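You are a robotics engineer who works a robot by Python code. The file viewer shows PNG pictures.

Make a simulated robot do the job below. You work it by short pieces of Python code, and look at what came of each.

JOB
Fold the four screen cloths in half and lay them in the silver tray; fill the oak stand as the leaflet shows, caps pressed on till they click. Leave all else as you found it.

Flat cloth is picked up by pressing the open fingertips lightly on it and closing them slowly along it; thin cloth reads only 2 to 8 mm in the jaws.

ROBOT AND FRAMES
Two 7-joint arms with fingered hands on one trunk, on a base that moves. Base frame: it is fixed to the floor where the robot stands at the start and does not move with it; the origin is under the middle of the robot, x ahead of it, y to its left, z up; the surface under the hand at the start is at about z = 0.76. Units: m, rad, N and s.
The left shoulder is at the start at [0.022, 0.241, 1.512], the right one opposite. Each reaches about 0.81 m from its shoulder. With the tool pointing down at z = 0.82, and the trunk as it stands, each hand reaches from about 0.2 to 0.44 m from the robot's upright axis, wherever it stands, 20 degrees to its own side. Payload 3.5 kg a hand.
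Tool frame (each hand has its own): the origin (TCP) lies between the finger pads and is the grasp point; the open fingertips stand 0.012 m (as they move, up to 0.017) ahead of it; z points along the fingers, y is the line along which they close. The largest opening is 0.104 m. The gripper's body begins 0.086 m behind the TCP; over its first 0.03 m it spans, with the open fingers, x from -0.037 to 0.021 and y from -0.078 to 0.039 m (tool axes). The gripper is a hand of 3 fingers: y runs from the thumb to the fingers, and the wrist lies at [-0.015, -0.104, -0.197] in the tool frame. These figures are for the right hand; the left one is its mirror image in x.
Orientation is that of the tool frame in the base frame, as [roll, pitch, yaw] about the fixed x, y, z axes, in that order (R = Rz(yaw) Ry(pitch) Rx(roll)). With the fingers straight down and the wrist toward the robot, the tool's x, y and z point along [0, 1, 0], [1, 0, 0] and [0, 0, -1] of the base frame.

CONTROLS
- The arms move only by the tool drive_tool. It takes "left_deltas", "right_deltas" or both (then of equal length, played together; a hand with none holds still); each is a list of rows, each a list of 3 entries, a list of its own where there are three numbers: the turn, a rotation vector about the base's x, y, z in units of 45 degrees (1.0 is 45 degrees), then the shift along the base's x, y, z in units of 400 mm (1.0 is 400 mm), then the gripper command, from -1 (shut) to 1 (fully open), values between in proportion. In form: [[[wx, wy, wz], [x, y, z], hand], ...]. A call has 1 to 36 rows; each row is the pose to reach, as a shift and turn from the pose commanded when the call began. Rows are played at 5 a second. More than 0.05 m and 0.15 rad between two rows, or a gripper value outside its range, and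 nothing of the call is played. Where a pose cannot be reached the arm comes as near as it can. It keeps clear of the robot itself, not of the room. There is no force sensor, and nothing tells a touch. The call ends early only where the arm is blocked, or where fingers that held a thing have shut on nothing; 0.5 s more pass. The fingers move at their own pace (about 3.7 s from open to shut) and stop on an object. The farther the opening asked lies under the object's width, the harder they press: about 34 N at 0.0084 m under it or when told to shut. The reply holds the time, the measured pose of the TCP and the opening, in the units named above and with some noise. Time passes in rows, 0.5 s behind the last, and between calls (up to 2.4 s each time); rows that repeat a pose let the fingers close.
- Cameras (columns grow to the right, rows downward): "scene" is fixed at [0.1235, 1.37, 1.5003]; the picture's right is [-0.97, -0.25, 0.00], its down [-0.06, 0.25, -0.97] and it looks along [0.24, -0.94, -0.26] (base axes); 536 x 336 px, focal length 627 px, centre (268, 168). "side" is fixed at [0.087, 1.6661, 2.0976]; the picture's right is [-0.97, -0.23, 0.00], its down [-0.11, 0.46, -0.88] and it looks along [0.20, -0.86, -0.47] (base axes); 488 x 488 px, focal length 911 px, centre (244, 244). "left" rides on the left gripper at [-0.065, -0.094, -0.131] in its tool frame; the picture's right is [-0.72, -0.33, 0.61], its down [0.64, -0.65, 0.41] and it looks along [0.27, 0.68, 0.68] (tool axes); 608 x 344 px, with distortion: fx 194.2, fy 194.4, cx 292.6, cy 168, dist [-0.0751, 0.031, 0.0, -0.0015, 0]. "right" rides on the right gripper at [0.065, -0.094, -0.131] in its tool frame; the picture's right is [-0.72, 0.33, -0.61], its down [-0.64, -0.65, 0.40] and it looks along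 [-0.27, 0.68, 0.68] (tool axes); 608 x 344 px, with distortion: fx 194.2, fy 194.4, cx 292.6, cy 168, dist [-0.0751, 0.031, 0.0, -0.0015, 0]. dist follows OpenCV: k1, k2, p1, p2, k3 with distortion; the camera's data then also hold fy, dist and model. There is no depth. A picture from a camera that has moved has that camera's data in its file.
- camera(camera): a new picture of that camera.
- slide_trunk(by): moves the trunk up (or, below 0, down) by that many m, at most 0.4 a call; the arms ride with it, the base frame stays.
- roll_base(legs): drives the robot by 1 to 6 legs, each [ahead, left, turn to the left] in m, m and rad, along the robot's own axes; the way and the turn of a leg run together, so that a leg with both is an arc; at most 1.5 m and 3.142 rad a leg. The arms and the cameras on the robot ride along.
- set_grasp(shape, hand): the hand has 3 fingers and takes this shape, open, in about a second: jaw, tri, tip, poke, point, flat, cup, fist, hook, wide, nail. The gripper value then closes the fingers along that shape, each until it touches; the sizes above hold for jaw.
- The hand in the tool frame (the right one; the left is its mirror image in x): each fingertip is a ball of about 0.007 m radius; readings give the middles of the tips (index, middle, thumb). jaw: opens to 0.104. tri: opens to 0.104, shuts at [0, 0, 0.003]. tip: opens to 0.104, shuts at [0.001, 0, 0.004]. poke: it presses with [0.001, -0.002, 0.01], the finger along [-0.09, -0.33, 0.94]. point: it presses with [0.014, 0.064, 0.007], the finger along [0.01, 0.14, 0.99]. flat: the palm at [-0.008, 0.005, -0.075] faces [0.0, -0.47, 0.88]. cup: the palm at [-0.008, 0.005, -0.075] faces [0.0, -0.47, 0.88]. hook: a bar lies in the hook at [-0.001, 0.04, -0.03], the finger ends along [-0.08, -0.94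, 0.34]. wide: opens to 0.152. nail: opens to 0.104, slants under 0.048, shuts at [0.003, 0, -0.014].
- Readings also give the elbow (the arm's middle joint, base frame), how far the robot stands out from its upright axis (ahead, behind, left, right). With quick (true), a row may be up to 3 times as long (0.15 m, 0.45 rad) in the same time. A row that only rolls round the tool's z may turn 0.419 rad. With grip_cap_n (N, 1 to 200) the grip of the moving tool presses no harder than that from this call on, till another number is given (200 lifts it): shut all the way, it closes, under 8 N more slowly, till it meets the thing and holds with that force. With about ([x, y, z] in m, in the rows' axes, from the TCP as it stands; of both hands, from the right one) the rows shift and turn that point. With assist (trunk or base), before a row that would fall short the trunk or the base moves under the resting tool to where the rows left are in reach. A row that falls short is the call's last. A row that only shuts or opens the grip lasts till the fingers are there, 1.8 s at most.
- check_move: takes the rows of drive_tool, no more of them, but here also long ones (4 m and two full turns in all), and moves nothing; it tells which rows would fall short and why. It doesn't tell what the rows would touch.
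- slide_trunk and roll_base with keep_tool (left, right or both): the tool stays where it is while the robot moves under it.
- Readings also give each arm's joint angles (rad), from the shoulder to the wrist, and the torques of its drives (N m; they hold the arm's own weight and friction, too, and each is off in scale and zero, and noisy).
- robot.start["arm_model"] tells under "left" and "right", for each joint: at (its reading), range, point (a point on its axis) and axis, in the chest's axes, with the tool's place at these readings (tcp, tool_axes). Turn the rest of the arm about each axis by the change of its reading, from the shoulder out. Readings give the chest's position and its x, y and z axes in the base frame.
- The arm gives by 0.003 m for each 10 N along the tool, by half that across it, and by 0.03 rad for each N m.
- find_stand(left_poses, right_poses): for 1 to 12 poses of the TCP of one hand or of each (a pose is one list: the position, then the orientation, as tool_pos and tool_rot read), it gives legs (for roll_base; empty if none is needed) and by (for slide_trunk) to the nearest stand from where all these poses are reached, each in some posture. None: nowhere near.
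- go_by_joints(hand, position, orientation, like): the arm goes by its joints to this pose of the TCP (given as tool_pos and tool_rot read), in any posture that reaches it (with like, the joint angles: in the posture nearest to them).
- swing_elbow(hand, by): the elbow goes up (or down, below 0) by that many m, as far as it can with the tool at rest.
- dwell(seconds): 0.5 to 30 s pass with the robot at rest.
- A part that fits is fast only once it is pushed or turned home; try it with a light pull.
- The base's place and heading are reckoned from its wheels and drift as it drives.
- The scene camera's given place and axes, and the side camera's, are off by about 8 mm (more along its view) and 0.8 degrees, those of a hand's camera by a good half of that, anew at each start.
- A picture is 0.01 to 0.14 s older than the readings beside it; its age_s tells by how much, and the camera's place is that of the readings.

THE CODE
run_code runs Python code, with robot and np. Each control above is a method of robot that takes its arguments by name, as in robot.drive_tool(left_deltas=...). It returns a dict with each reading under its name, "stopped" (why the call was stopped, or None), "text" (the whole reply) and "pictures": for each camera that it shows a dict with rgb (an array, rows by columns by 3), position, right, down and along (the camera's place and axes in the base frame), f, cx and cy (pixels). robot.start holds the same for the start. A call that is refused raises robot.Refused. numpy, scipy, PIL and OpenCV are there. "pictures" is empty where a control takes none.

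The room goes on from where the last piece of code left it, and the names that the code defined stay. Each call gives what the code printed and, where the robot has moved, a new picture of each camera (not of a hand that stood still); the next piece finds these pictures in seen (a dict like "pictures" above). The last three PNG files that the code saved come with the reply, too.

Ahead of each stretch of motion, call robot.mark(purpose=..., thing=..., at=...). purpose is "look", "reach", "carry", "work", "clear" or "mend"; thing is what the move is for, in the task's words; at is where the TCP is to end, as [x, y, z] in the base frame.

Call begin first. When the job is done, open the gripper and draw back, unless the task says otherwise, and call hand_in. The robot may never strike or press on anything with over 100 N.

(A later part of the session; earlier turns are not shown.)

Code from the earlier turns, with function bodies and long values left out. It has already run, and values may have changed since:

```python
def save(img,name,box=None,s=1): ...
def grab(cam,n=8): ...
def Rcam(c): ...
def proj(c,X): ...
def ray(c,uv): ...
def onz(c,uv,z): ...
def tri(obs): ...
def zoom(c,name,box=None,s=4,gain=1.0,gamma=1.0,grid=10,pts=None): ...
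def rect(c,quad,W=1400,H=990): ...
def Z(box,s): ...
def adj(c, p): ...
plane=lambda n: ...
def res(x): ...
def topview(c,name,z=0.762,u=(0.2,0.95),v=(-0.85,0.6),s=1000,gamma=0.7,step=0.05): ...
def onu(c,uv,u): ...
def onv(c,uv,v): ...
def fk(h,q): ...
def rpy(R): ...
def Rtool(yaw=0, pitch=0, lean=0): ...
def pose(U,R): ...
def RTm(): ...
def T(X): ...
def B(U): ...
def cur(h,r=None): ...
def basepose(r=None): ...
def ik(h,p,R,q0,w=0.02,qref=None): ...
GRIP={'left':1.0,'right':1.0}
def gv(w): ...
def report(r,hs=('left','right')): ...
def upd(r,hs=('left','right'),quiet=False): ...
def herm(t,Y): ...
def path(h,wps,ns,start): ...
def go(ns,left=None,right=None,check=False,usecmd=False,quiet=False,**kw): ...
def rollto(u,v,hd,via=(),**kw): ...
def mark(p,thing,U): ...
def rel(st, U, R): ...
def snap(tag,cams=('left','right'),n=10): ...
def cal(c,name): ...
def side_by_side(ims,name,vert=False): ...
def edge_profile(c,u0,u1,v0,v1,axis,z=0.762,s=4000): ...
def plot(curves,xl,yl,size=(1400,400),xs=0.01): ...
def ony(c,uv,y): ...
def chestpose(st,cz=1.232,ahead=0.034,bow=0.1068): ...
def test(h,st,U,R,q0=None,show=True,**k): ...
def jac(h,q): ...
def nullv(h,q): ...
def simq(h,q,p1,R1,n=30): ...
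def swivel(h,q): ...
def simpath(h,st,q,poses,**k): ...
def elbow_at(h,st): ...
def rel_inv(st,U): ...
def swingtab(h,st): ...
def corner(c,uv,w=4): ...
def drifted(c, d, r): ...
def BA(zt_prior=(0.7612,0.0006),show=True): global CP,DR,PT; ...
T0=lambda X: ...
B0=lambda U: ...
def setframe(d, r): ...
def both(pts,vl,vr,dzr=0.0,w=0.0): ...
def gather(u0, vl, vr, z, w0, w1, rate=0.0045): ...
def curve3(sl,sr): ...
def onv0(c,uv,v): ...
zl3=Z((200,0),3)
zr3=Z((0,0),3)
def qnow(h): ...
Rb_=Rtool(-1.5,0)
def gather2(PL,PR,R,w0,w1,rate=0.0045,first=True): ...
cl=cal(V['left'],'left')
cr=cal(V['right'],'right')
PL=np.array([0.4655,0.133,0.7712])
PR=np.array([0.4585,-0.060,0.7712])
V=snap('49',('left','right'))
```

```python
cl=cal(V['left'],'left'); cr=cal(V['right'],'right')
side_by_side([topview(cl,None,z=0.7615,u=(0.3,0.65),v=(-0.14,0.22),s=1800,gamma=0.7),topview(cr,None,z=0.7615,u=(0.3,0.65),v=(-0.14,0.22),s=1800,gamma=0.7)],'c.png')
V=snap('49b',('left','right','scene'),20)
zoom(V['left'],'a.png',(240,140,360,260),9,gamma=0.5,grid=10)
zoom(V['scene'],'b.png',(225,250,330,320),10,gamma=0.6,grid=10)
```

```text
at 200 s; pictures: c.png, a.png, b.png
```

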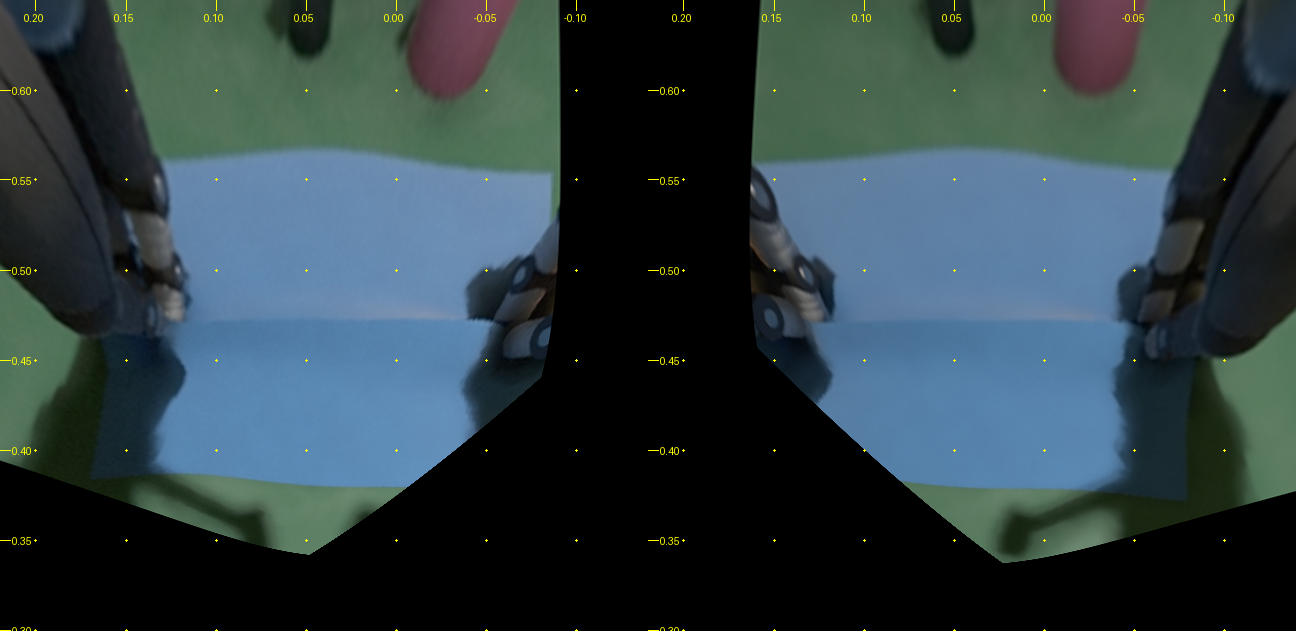

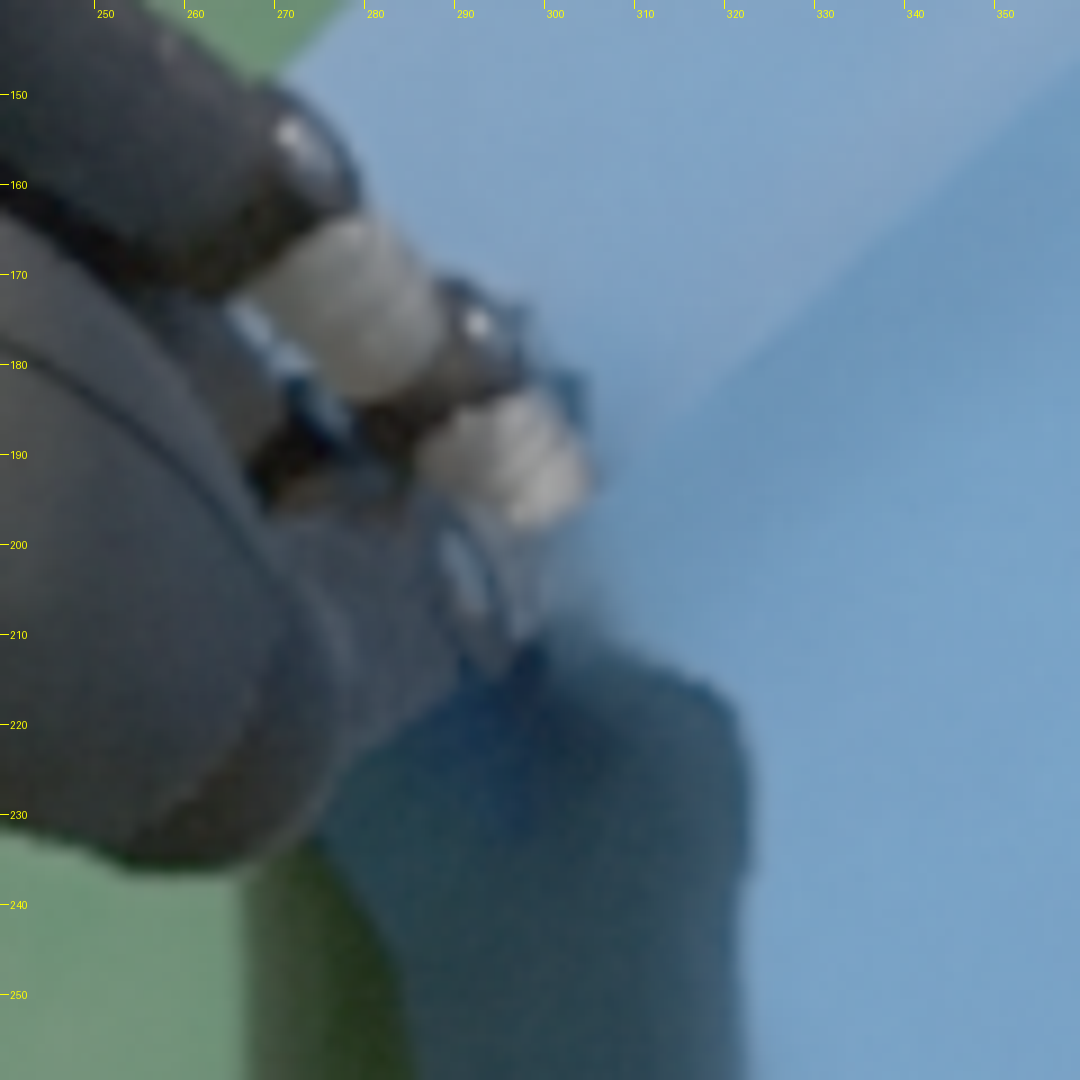

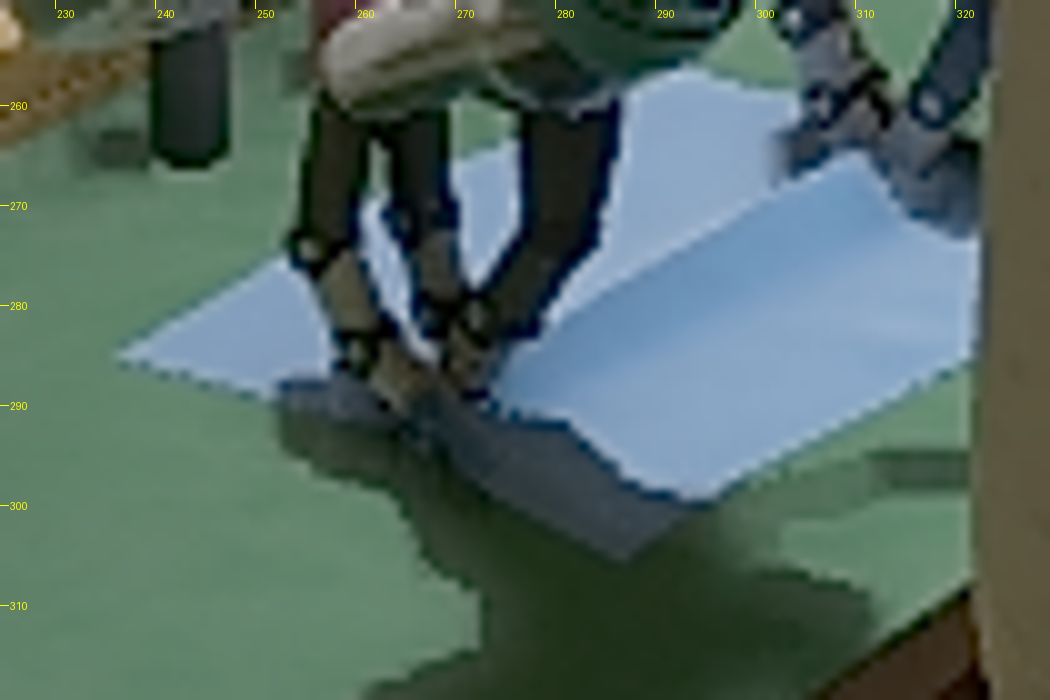

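```python
ST=(0.21,-0.228,-20)
UL,RL=rel(ST,[0.625,-0.420,0.925],Rtool(0,8)); UR,RR=rel(ST,[0.625,-0.605,0.925],Rtool(0,8)); print(UL,UR)
mark('work','blue screen cloth',UR)
r=go([3,4,4],left=[([0.463,0.130,0.800],Rtool(-1,1),0.0),([0.440,0.126,0.875],Rtool(0,5),0.0),(UL,RL,0.0)],right=[([0.459,-0.057,0.800],Rtool(-1,1),0.0),([0.440,-0.059,0.875],Rtool(0,5),0.0),(UR,RR,0.0)])
V=snap('50',('left','right','scene'))
zoom(V['left'],'a.png',(200,0,608,344),3,gamma=0.6,grid=20)
zoom(V['right'],'b.png',(0,0,408,344),3,gamma=0.6,grid=20)
zoom(V['scene'],'c.png',(240,180,350,310),8,gamma=0.6,grid=10)
print(elbow_at('right',ST),elbow_at('left',ST))
```

```text
[0.37217821 0.11573446 0.925     ] [ 0.37839816 -0.06916095  0.925     ]
t 203.6 stopped None base [ -0.049   0.294 -18.073] chest z 1.2319 out [0.57, 0.24, 0.3, 0.46]
  left [0.3731 0.1177 0.9229] z-axis [ 0.132  0.012 -0.991] y-axis [0.991 0.037 0.132] w 0.0034 elbow [0.331 0.393 1.088] q [ 1.18  0.01 -1.52  1.71  0.33 -1.96  1.82] 
     tips [[-0.0073, 0.0074, 0.0028], [0.012, 0.0089, 0.0035], [0.0023, 0.0021, -0.0007]] tau [14.53, -1.35, 6.15, 2.39, -0.65, -0.31, -0.04]
  right [ 0.3787 -0.0718  0.9222] z-axis [ 0.136  0.006 -0.991] y-axis [0.99  0.028 0.136] w 0.0068 elbow [-0.003 -0.128  0.987] q [ 0.44  0.52 -0.31  1.99  0.54 -1.31  0.17] 
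     tips [[0.0046, 0.0108, 0.0024], [-0.0101, 0.0096, 0.0032], [0.0007, -0.0043, -0.0001]] tau [10.57, 3.36, 4.79, 4.23, -0.23, 0.62, -0.02]
[ 0.24227446 -0.65085758  0.987     ] [ 0.5928536  -0.14178463  1.088     ]
at 204 s; pictures: scene, right, left, side, a.png, b.png, c.png
```

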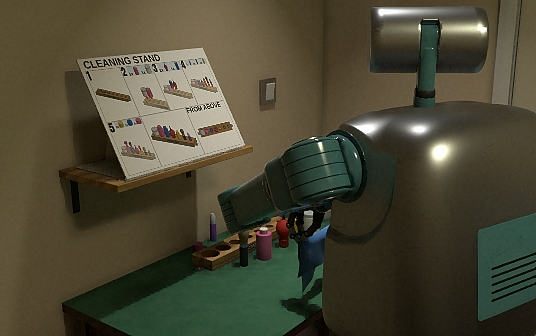

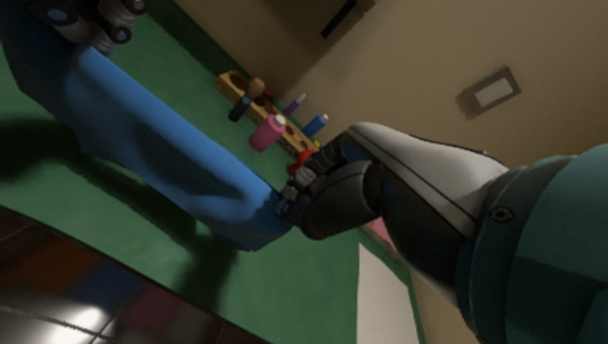

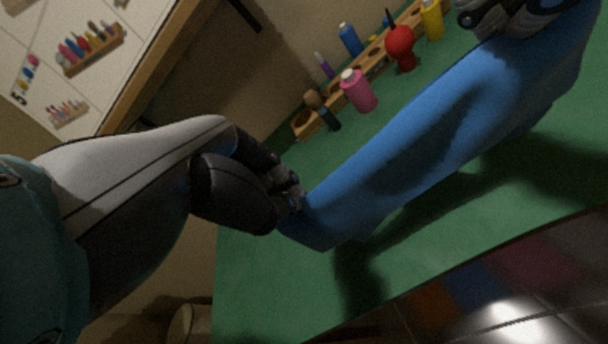

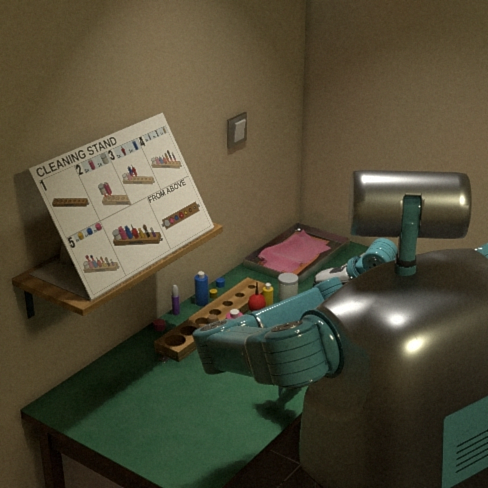

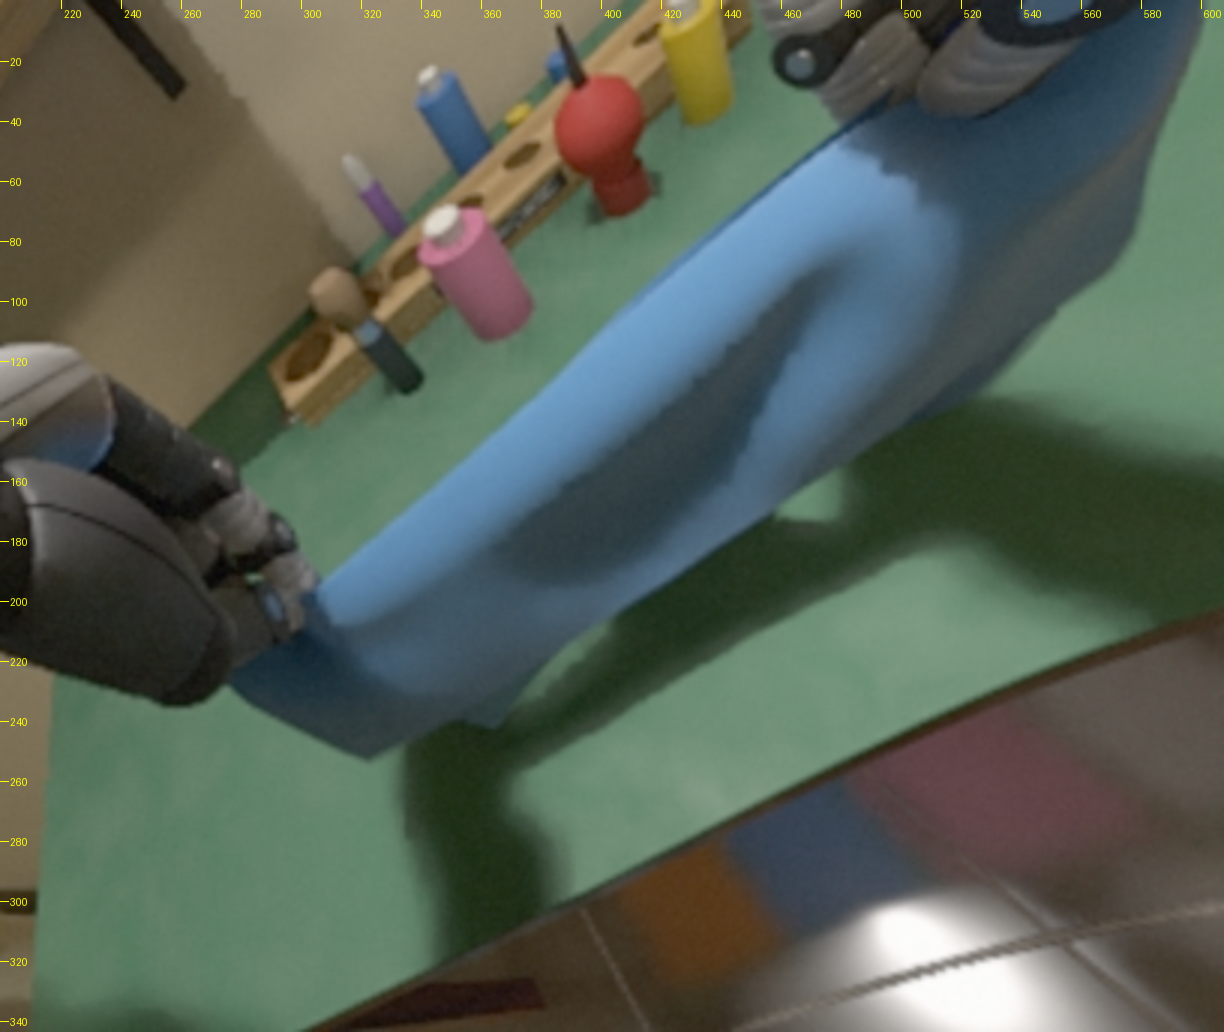

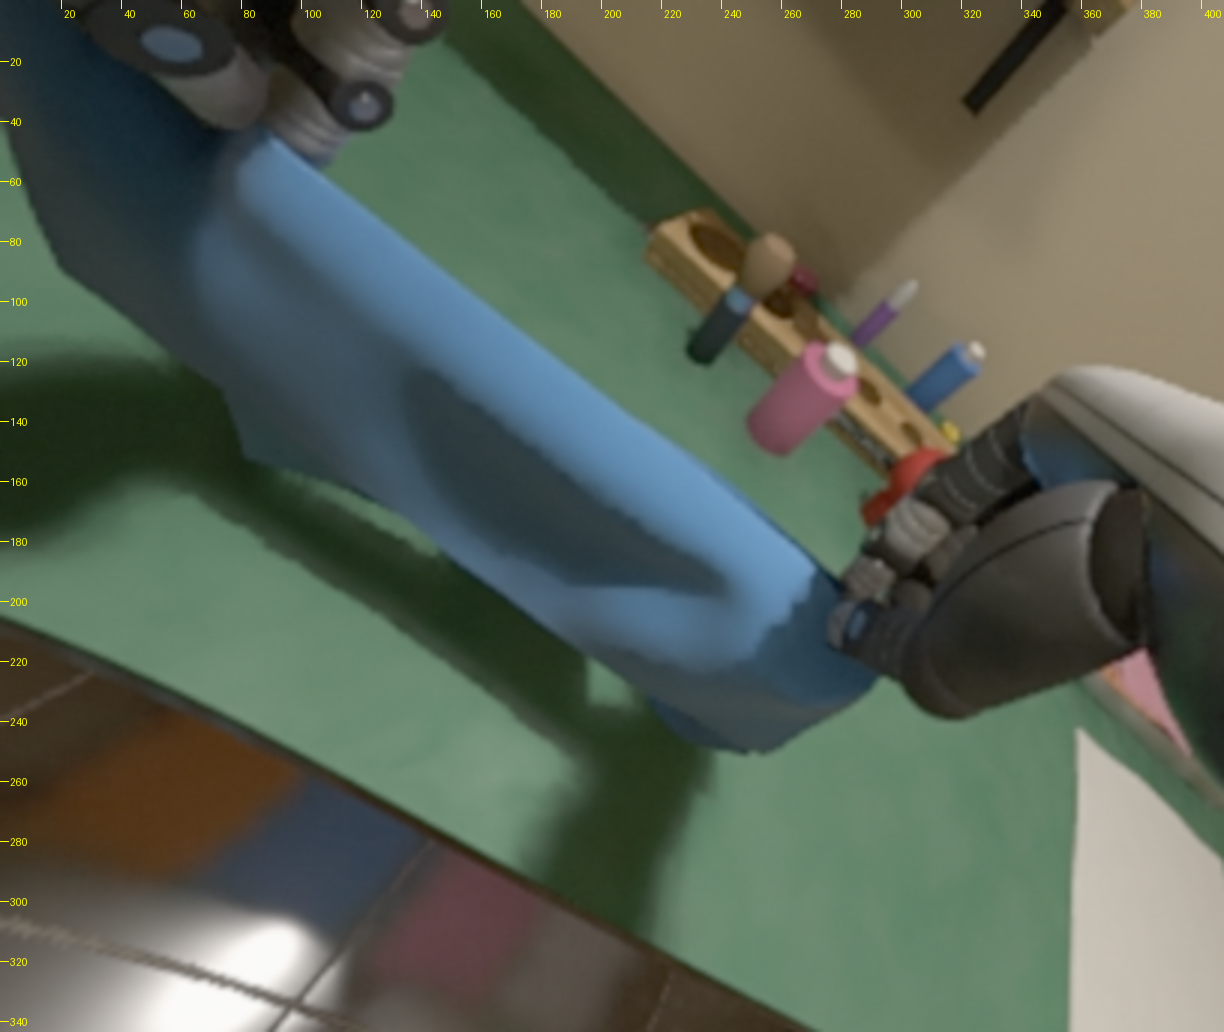

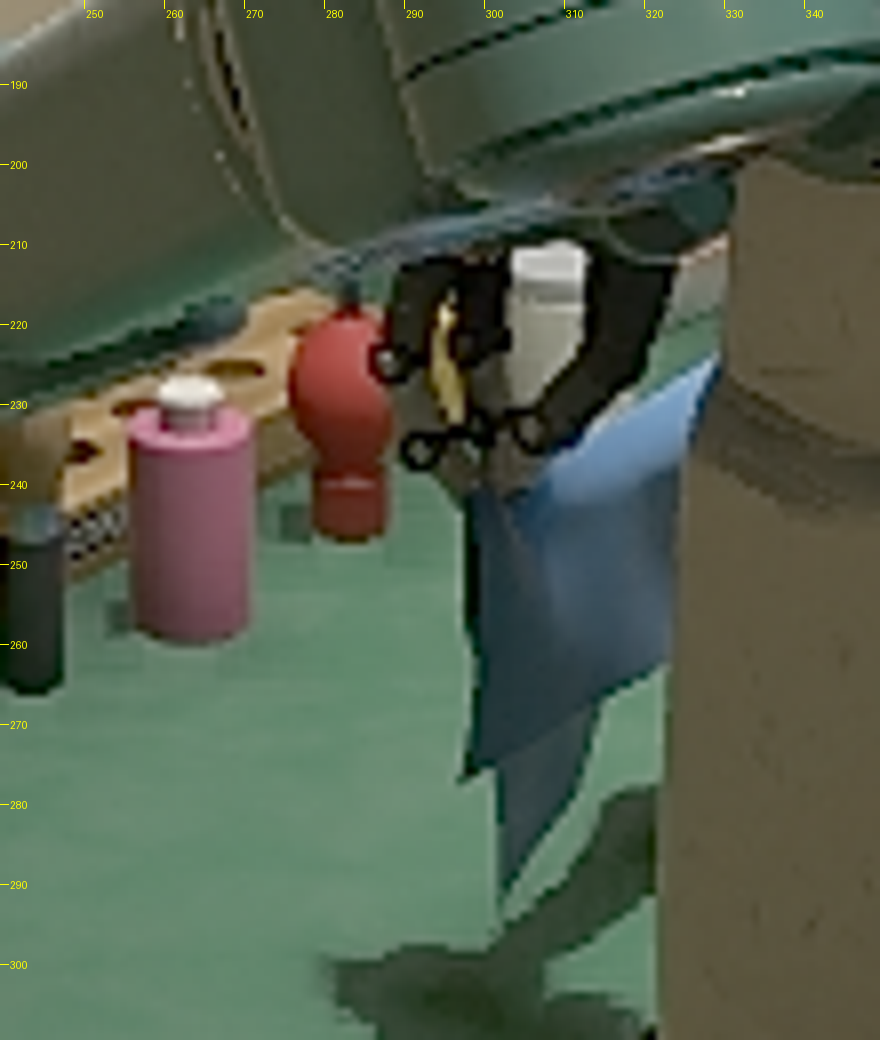

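```python
cl=cal(V['left'],'left'); cr=cal(V['right'],'right')
for n,a,b in [('NL',(368,760),(62,268)),('FL',(497,727),(245,458)),('NR',(1115,268),(765,753)),('FR',(985,385),(690,738))]:
    X,e=tri([(cl,zl3(*a)),(cr,zr3(*b))]); print(n,T(X).round(4),e)
V=snap('50b',('left','right'),24)
zoom(V['left'],'a.png',(470,0,608,160),7,gamma=0.45,grid=10)
zoom(V['right'],'b.png',(180,170,320,270),8,gamma=0.45,grid=10)
zoom(V['left'],'c.png',(260,170,400,270),8,gamma=0.45,grid=10)
```

```text
NL [0.3642 0.1481 0.8405] [array([-0.2, -0.3]), array([-0.7,  0.2])]
FL [0.373  0.1127 0.7834] [array([0.2, 0.4]), array([ 0.5, -0.3])]
NR [ 0.3664 -0.0967  0.8452] [array([-0.8, -0.4]), array([-0.3,  0.4])]
FR [ 0.3665 -0.075   0.8224] [array([0.5, 0.3]), array([ 0.2, -0.3])]
at 204 s; pictures: a.png, b.png, c.png
```

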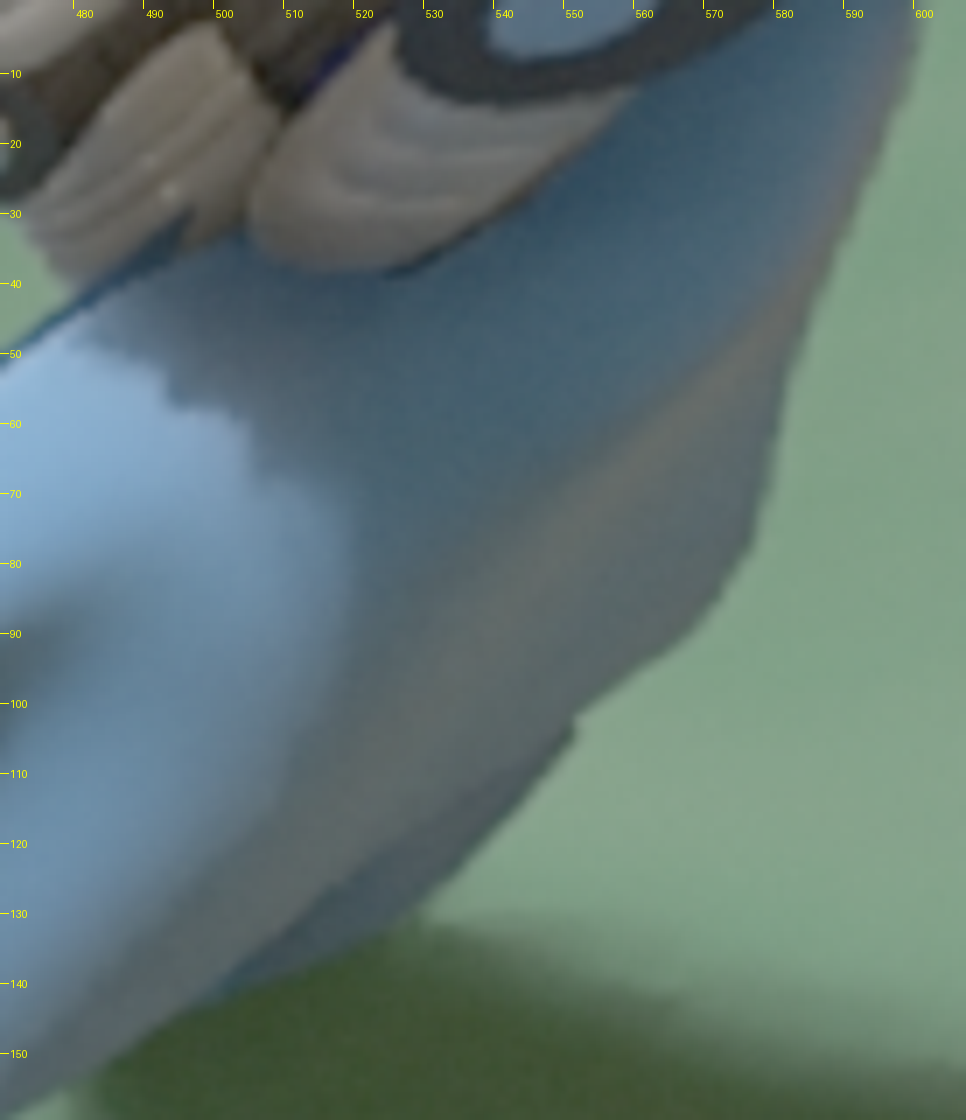

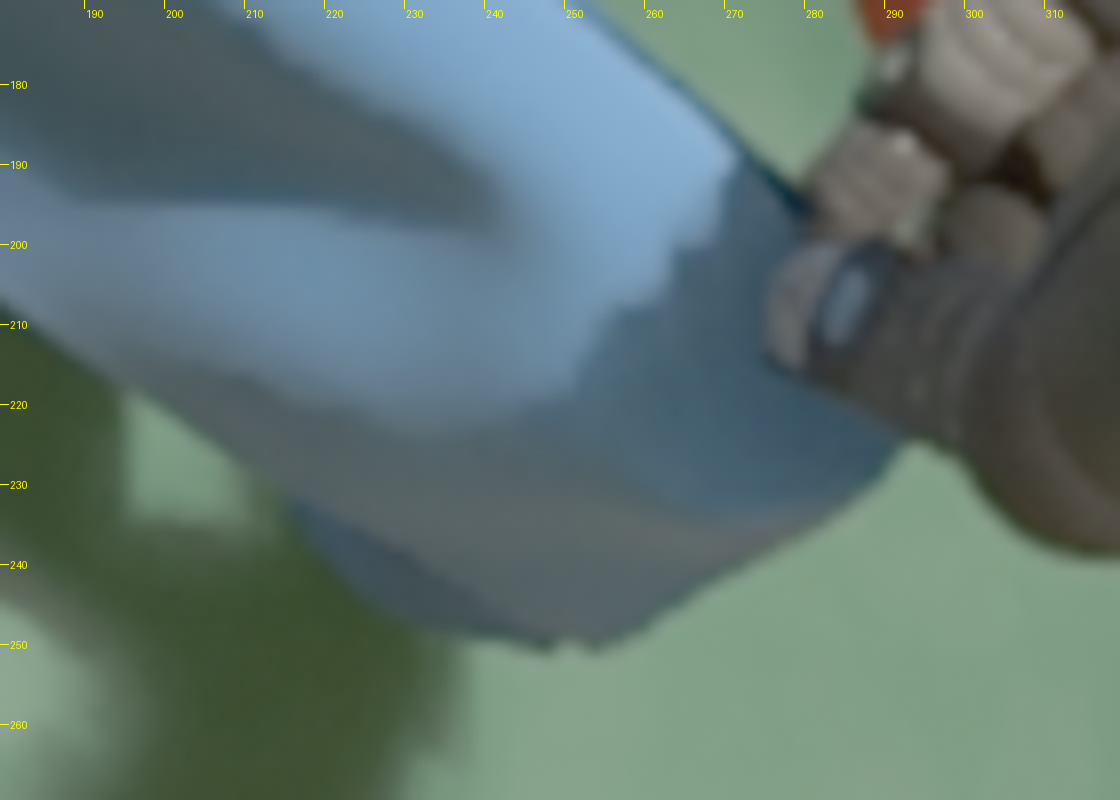

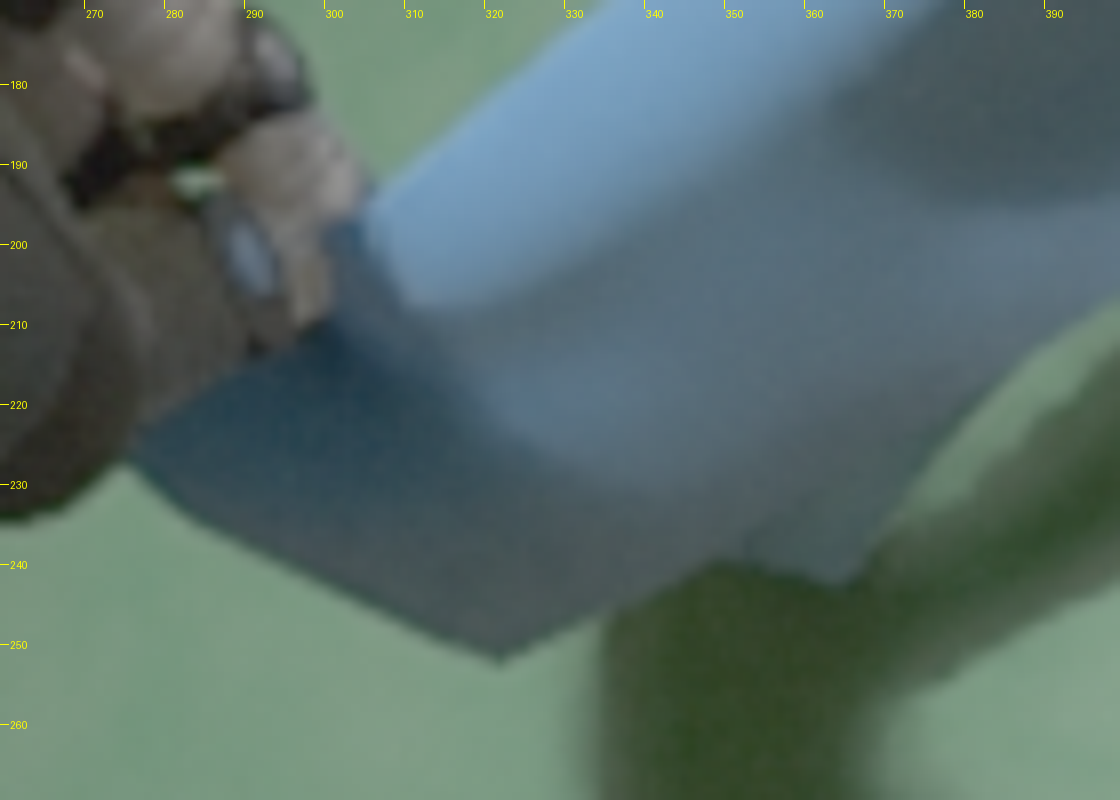

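```python
mark('mend','blue screen cloth',[0.44,-0.06,0.88])
go([4,4,2],left=[([0.440,0.122,0.920],Rtool(0,8),0.0),([0.44,0.124,0.920],None,0.0),([0.44,0.124,0.920],None,0.0)],right=[([0.440,-0.060,0.885],Rtool(0,8),0.0),([0.44,-0.060,0.885],None,0.036),([0.44,-0.075,0.885],Rtool(0,8,8),0.044)])
V=snap('51',('left','right','scene'))
zoom(V['left'],'a.png',(200,0,608,344),3,gamma=0.6,grid=20)
zoom(V['right'],'b.png',(0,0,408,344),3,gamma=0.6,grid=20)
zoom(V['scene'],'c.png',(240,180,350,310),8,gamma=0.6,grid=10)
```

```text
t 207.1 stopped None base [ -0.049   0.294 -18.073] chest z 1.2313 out [0.64, 0.24, 0.31, 0.42]
  left [0.4392 0.1238 0.9196] z-axis [ 0.141 -0.005 -0.99 ] y-axis [0.99  0.    0.141] w 0.0022 elbow [0.348 0.417 1.102] q [ 1.24  0.11 -1.5   1.62  0.35 -1.76  1.71] 
     tips [[-0.0067, 0.0048, 0.0035], [0.0109, 0.0086, 0.0025], [0.0023, 0.0021, -0.0007]] tau [16.26, -1.11, 6.69, 2.34, -0.82, -0.04, 0.02]
  right [ 0.4402 -0.0751  0.8851] z-axis [ 0.143  0.137 -0.98 ] y-axis [0.989 0.002 0.145] w 0.0428 elbow [ 0.039 -0.111  0.99 ] q [ 0.56  0.41 -0.34  1.62  0.64 -1.12  0.06] 
     tips [[0.0067, 0.029, 0.0047], [-0.0108, 0.0285, 0.0036], [0.0003, -0.0305, 0.004]] tau [11.47, 2.48, 4.04, 5.34, 0.16, 0.81, 0.05]
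at 207 s; pictures: scene, right, left, side, a.png, b.png, c.png
```

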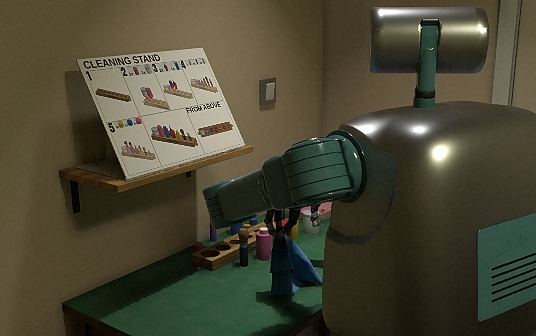

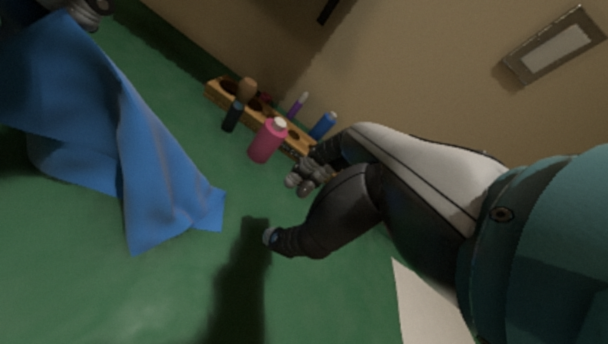

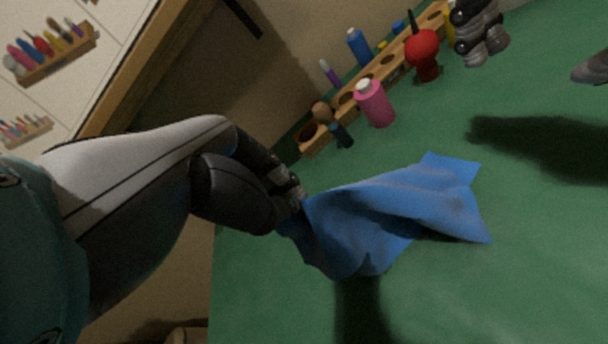

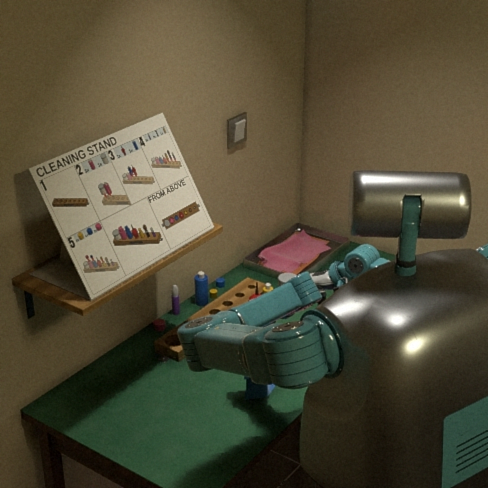

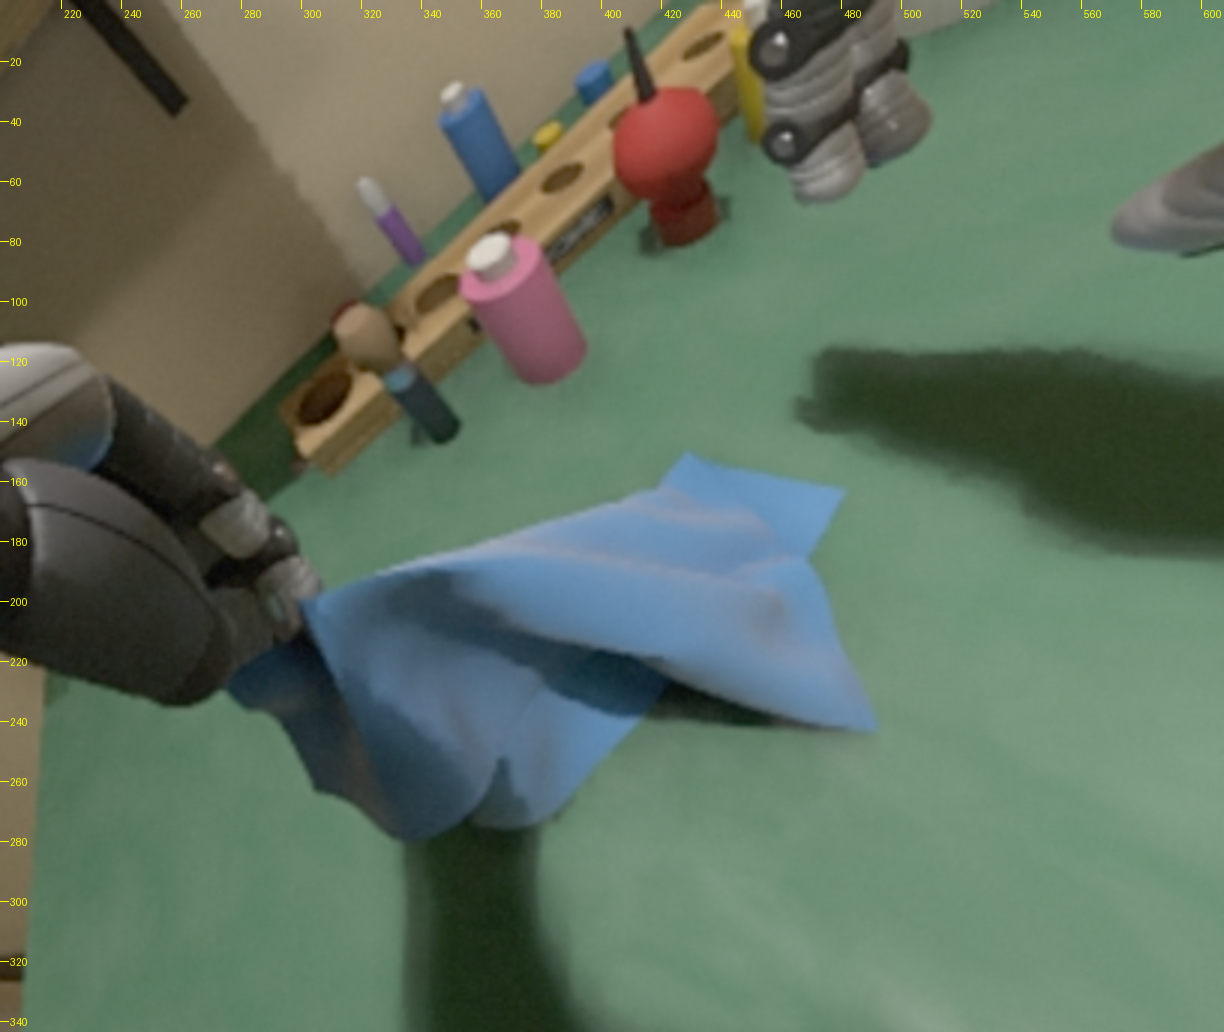

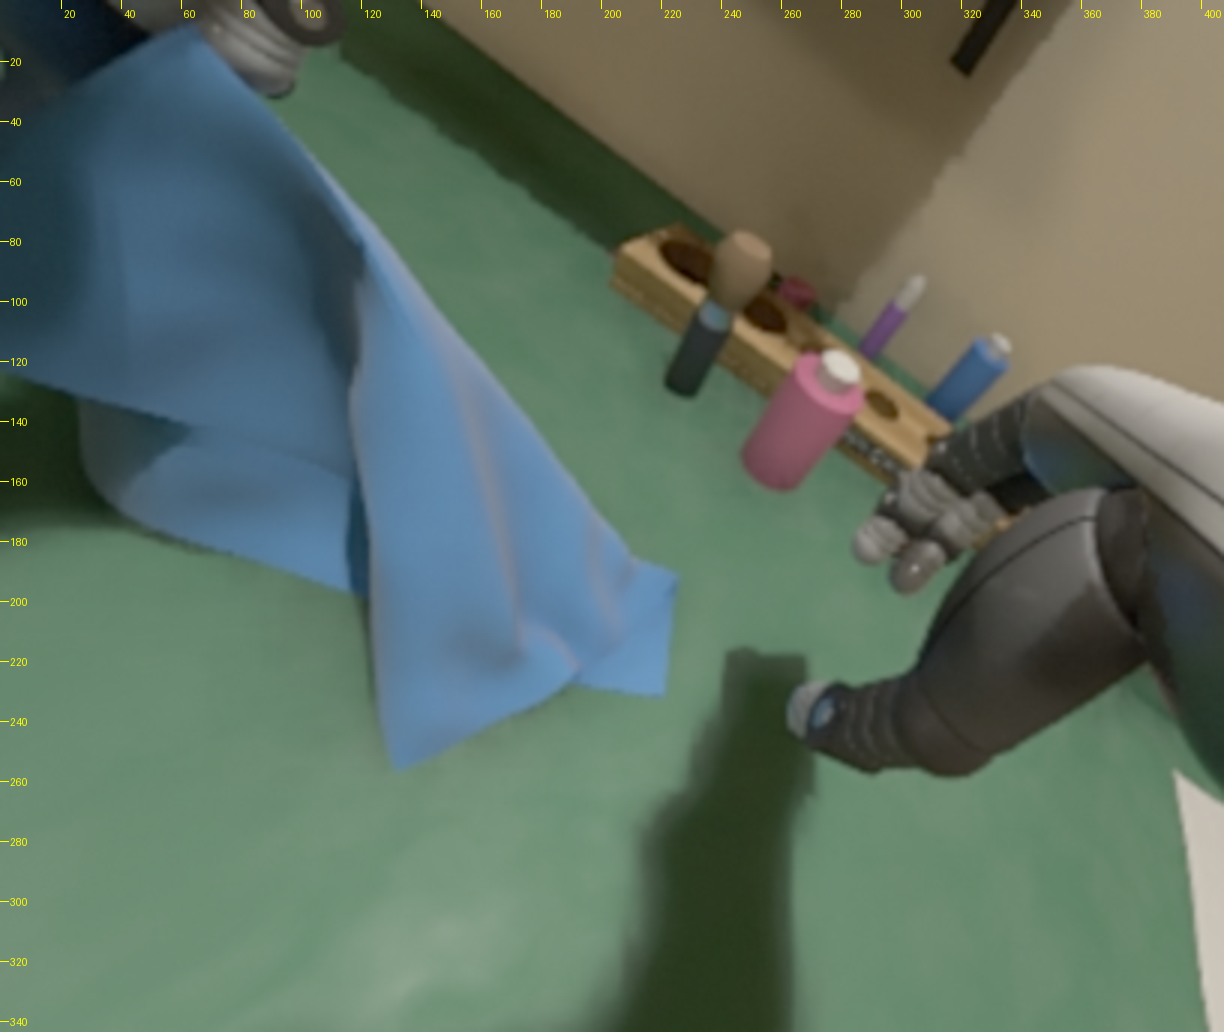

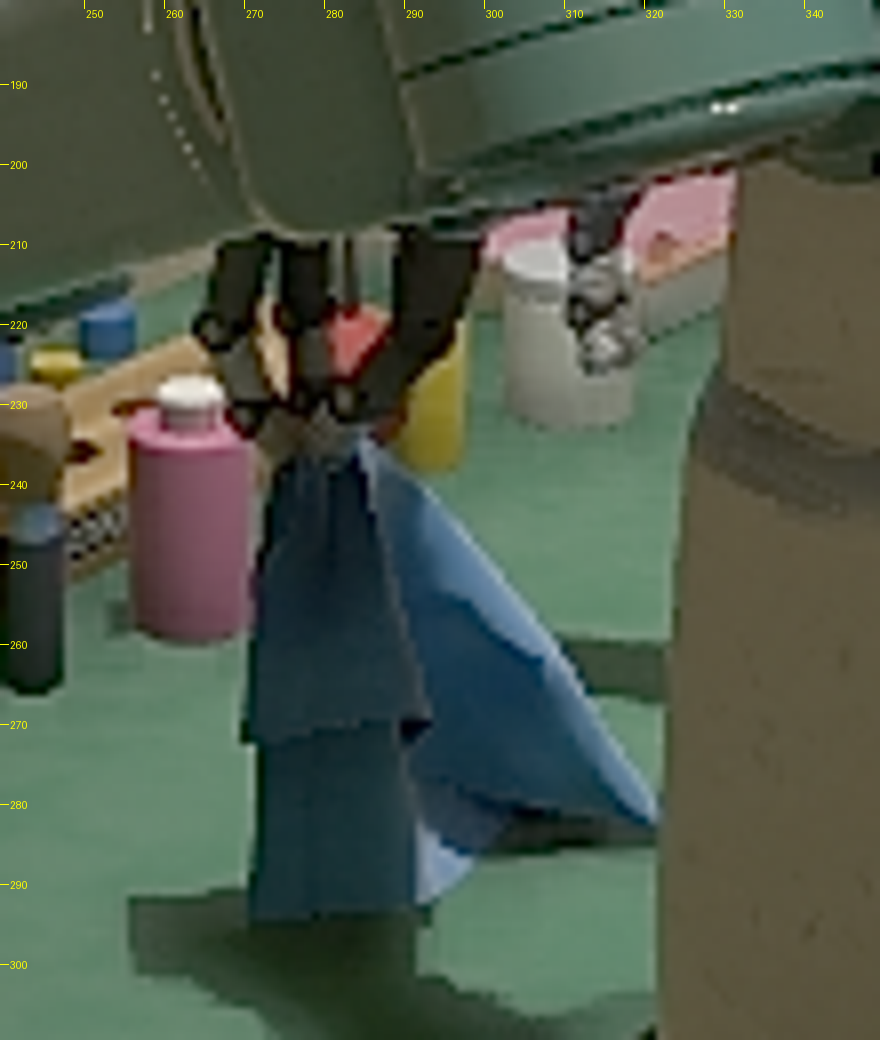

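```python
V=snap('51b',('left','right'),24)
cl=cal(V['left'],'left'); cr=cal(V['right'],'right')
for n,a,b in [('NR',(877,728),(397,768)),('pleat',(805,560),(580,668)),('r2',(755,520),(620,635)),('r3',(660,487),(632,560)),('fold',(688,453),(678,578)),('FR',(845,490),(665,695)),('dent',(740,575),(522,625))]:
    X,e=tri([(cl,zl3(*a)),(cr,zr3(*b))]); print(n,T(X).round(4),e)
zoom(V['left'],'a.png',(360,135,510,255),8,gamma=0.8,grid=10)
zoom(V['right'],'b.png',(105,120,240,270),7,gamma=0.8,grid=10)
side_by_side([topview(cl,None,z=0.7615,u=(0.33,0.58),v=(-0.1,0.15),s=2500,gamma=0.8),topview(cr,None,z=0.7615,u=(0.33,0.58),v=(-0.1,0.15),s=2500,gamma=0.8)],'c.png')
```

```text
NR [0.3793 0.0117 0.7653] [array([0.3, 0.3]), array([ 0.3, -0.3])]
pleat [ 0.4309 -0.0147  0.7782] [array([-0.9, -1.1]), array([-1. ,  0.9])]
r2 [ 0.4579 -0.0186  0.7681] [array([-0.3, -0.4]), array([-0.4,  0.4])]
r3 [ 0.4888 -0.0027  0.7775] [array([0.5, 0.7]), array([ 0.6, -0.6])]
fold [ 0.4987 -0.024   0.7711] [array([0.3, 0.4]), array([ 0.4, -0.4])]
FR [ 0.4498 -0.0495  0.7614] [array([0., 0.]), array([ 0., -0.])]
dent [0.4277 0.0088 0.7975] [array([1.3, 1.5]), array([ 1.4, -1.4])]
at 207 s; pictures: a.png, b.png, c.png
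```

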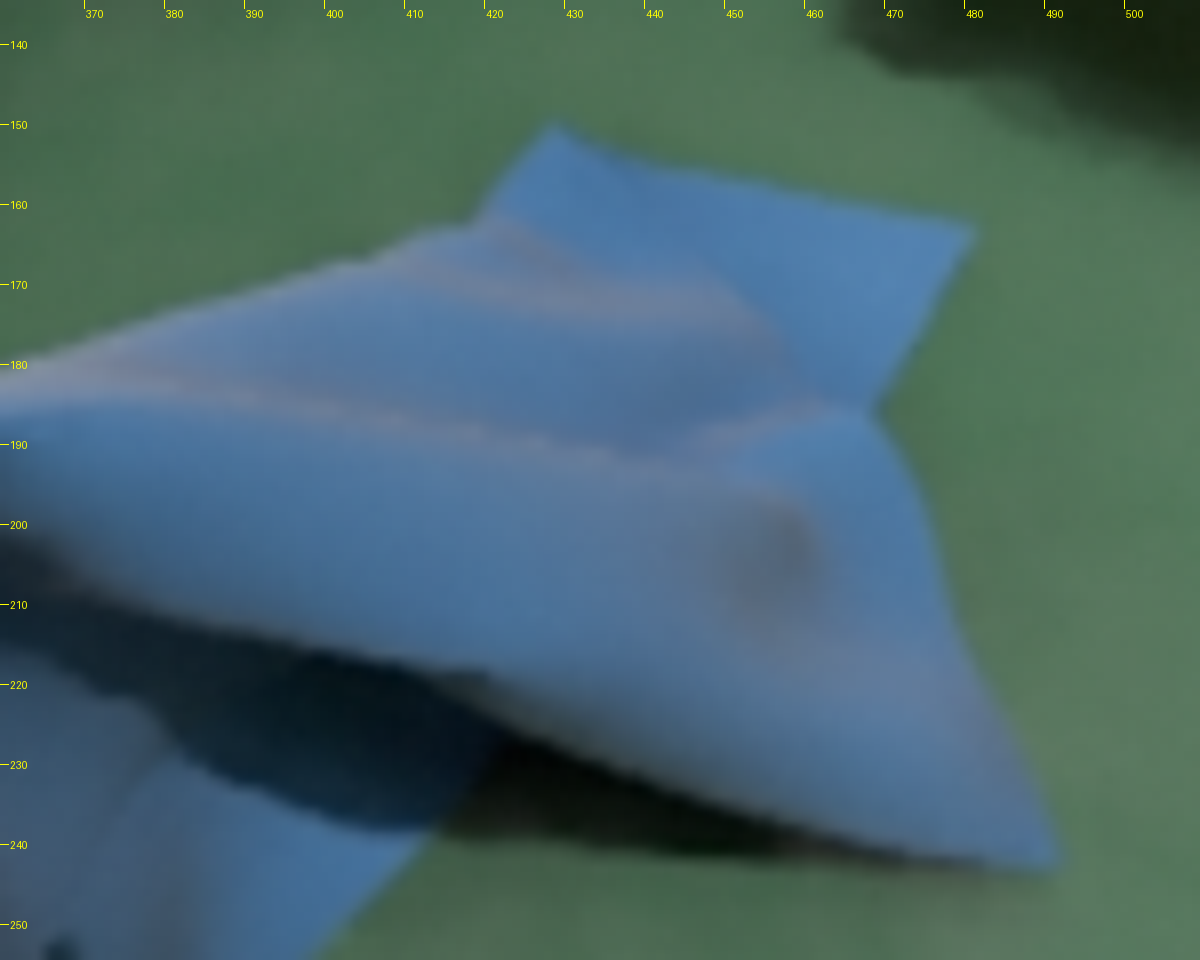

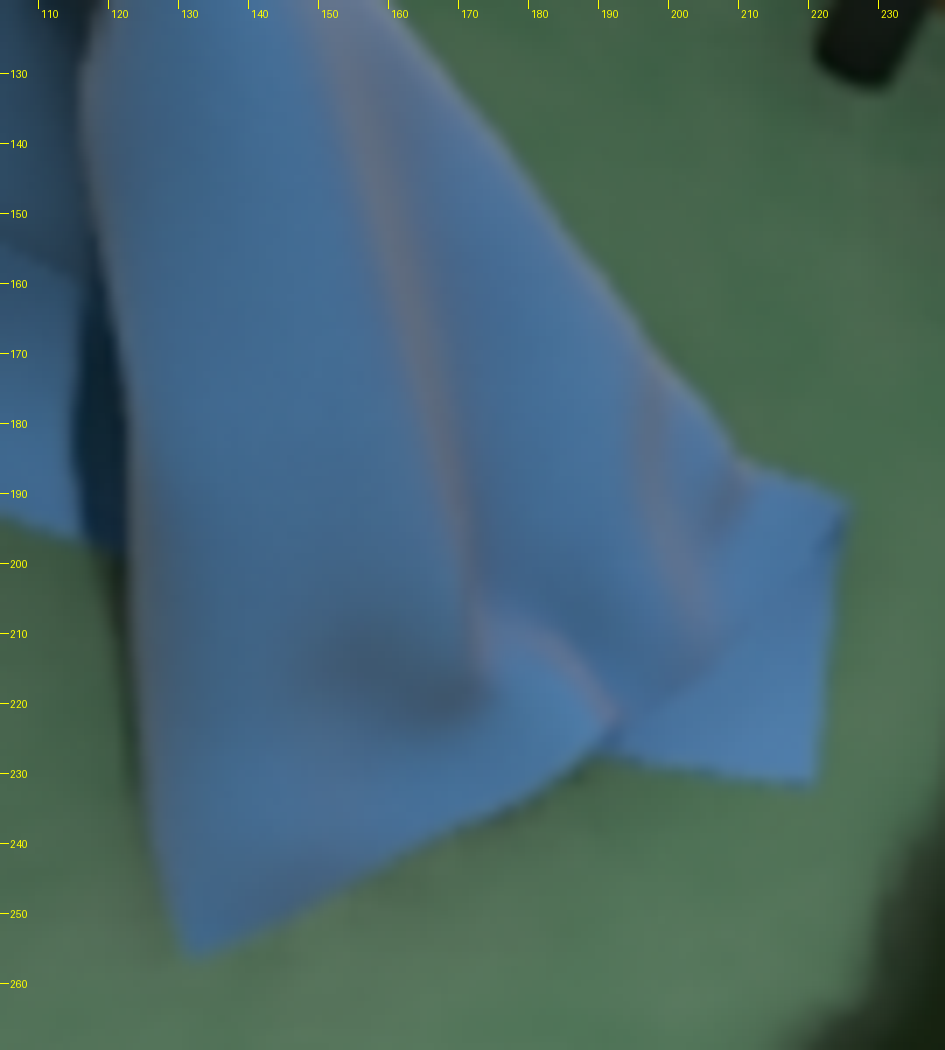

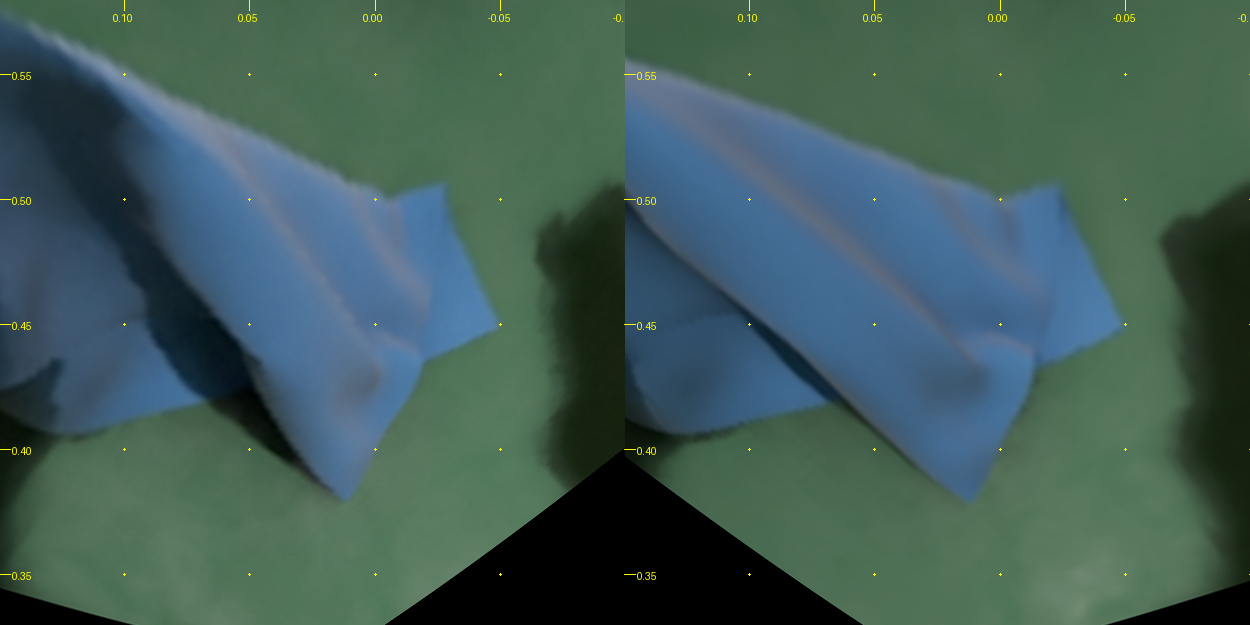

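```python
P=np.array([0.4315,0.011,0.7895]); Rp=Rtool(-3,3,25)
mark('mend','blue screen cloth',P)
go([4,3],right=[(P-0.04*Rp[:,2],Rp,0.038),(P,Rp,0.038)])
V=snap('52',('left','right'))
zoom(V['left'],'a.png',(360,110,560,260),6,gamma=0.7,grid=10)
zoom(V['right'],'b.png',(190,110,370,290),6,gamma=0.7,grid=10)
```

```text
t 209.1 stopped None base [ -0.049   0.294 -18.073] chest z 1.2313 out [0.61, 0.24, 0.31, 0.37]
  right [0.4312 0.0108 0.7894] z-axis [ 0.067  0.416 -0.907] y-axis [ 0.997 -0.056  0.049] w 0.0375 elbow [ 0.034 -0.06   0.962] q [ 0.46  0.25 -0.35  1.39  0.76 -0.94  0.04] 
     tips [[0.0062, 0.0258, 0.0043], [-0.0108, 0.0262, 0.0037], [0.0, -0.0268, 0.0032]] tau [10.91, 0.71, 2.53, 6.16, 0.33, 0.7, 0.01]
at 209 s; pictures: scene, right, side, a.png, b.png
```

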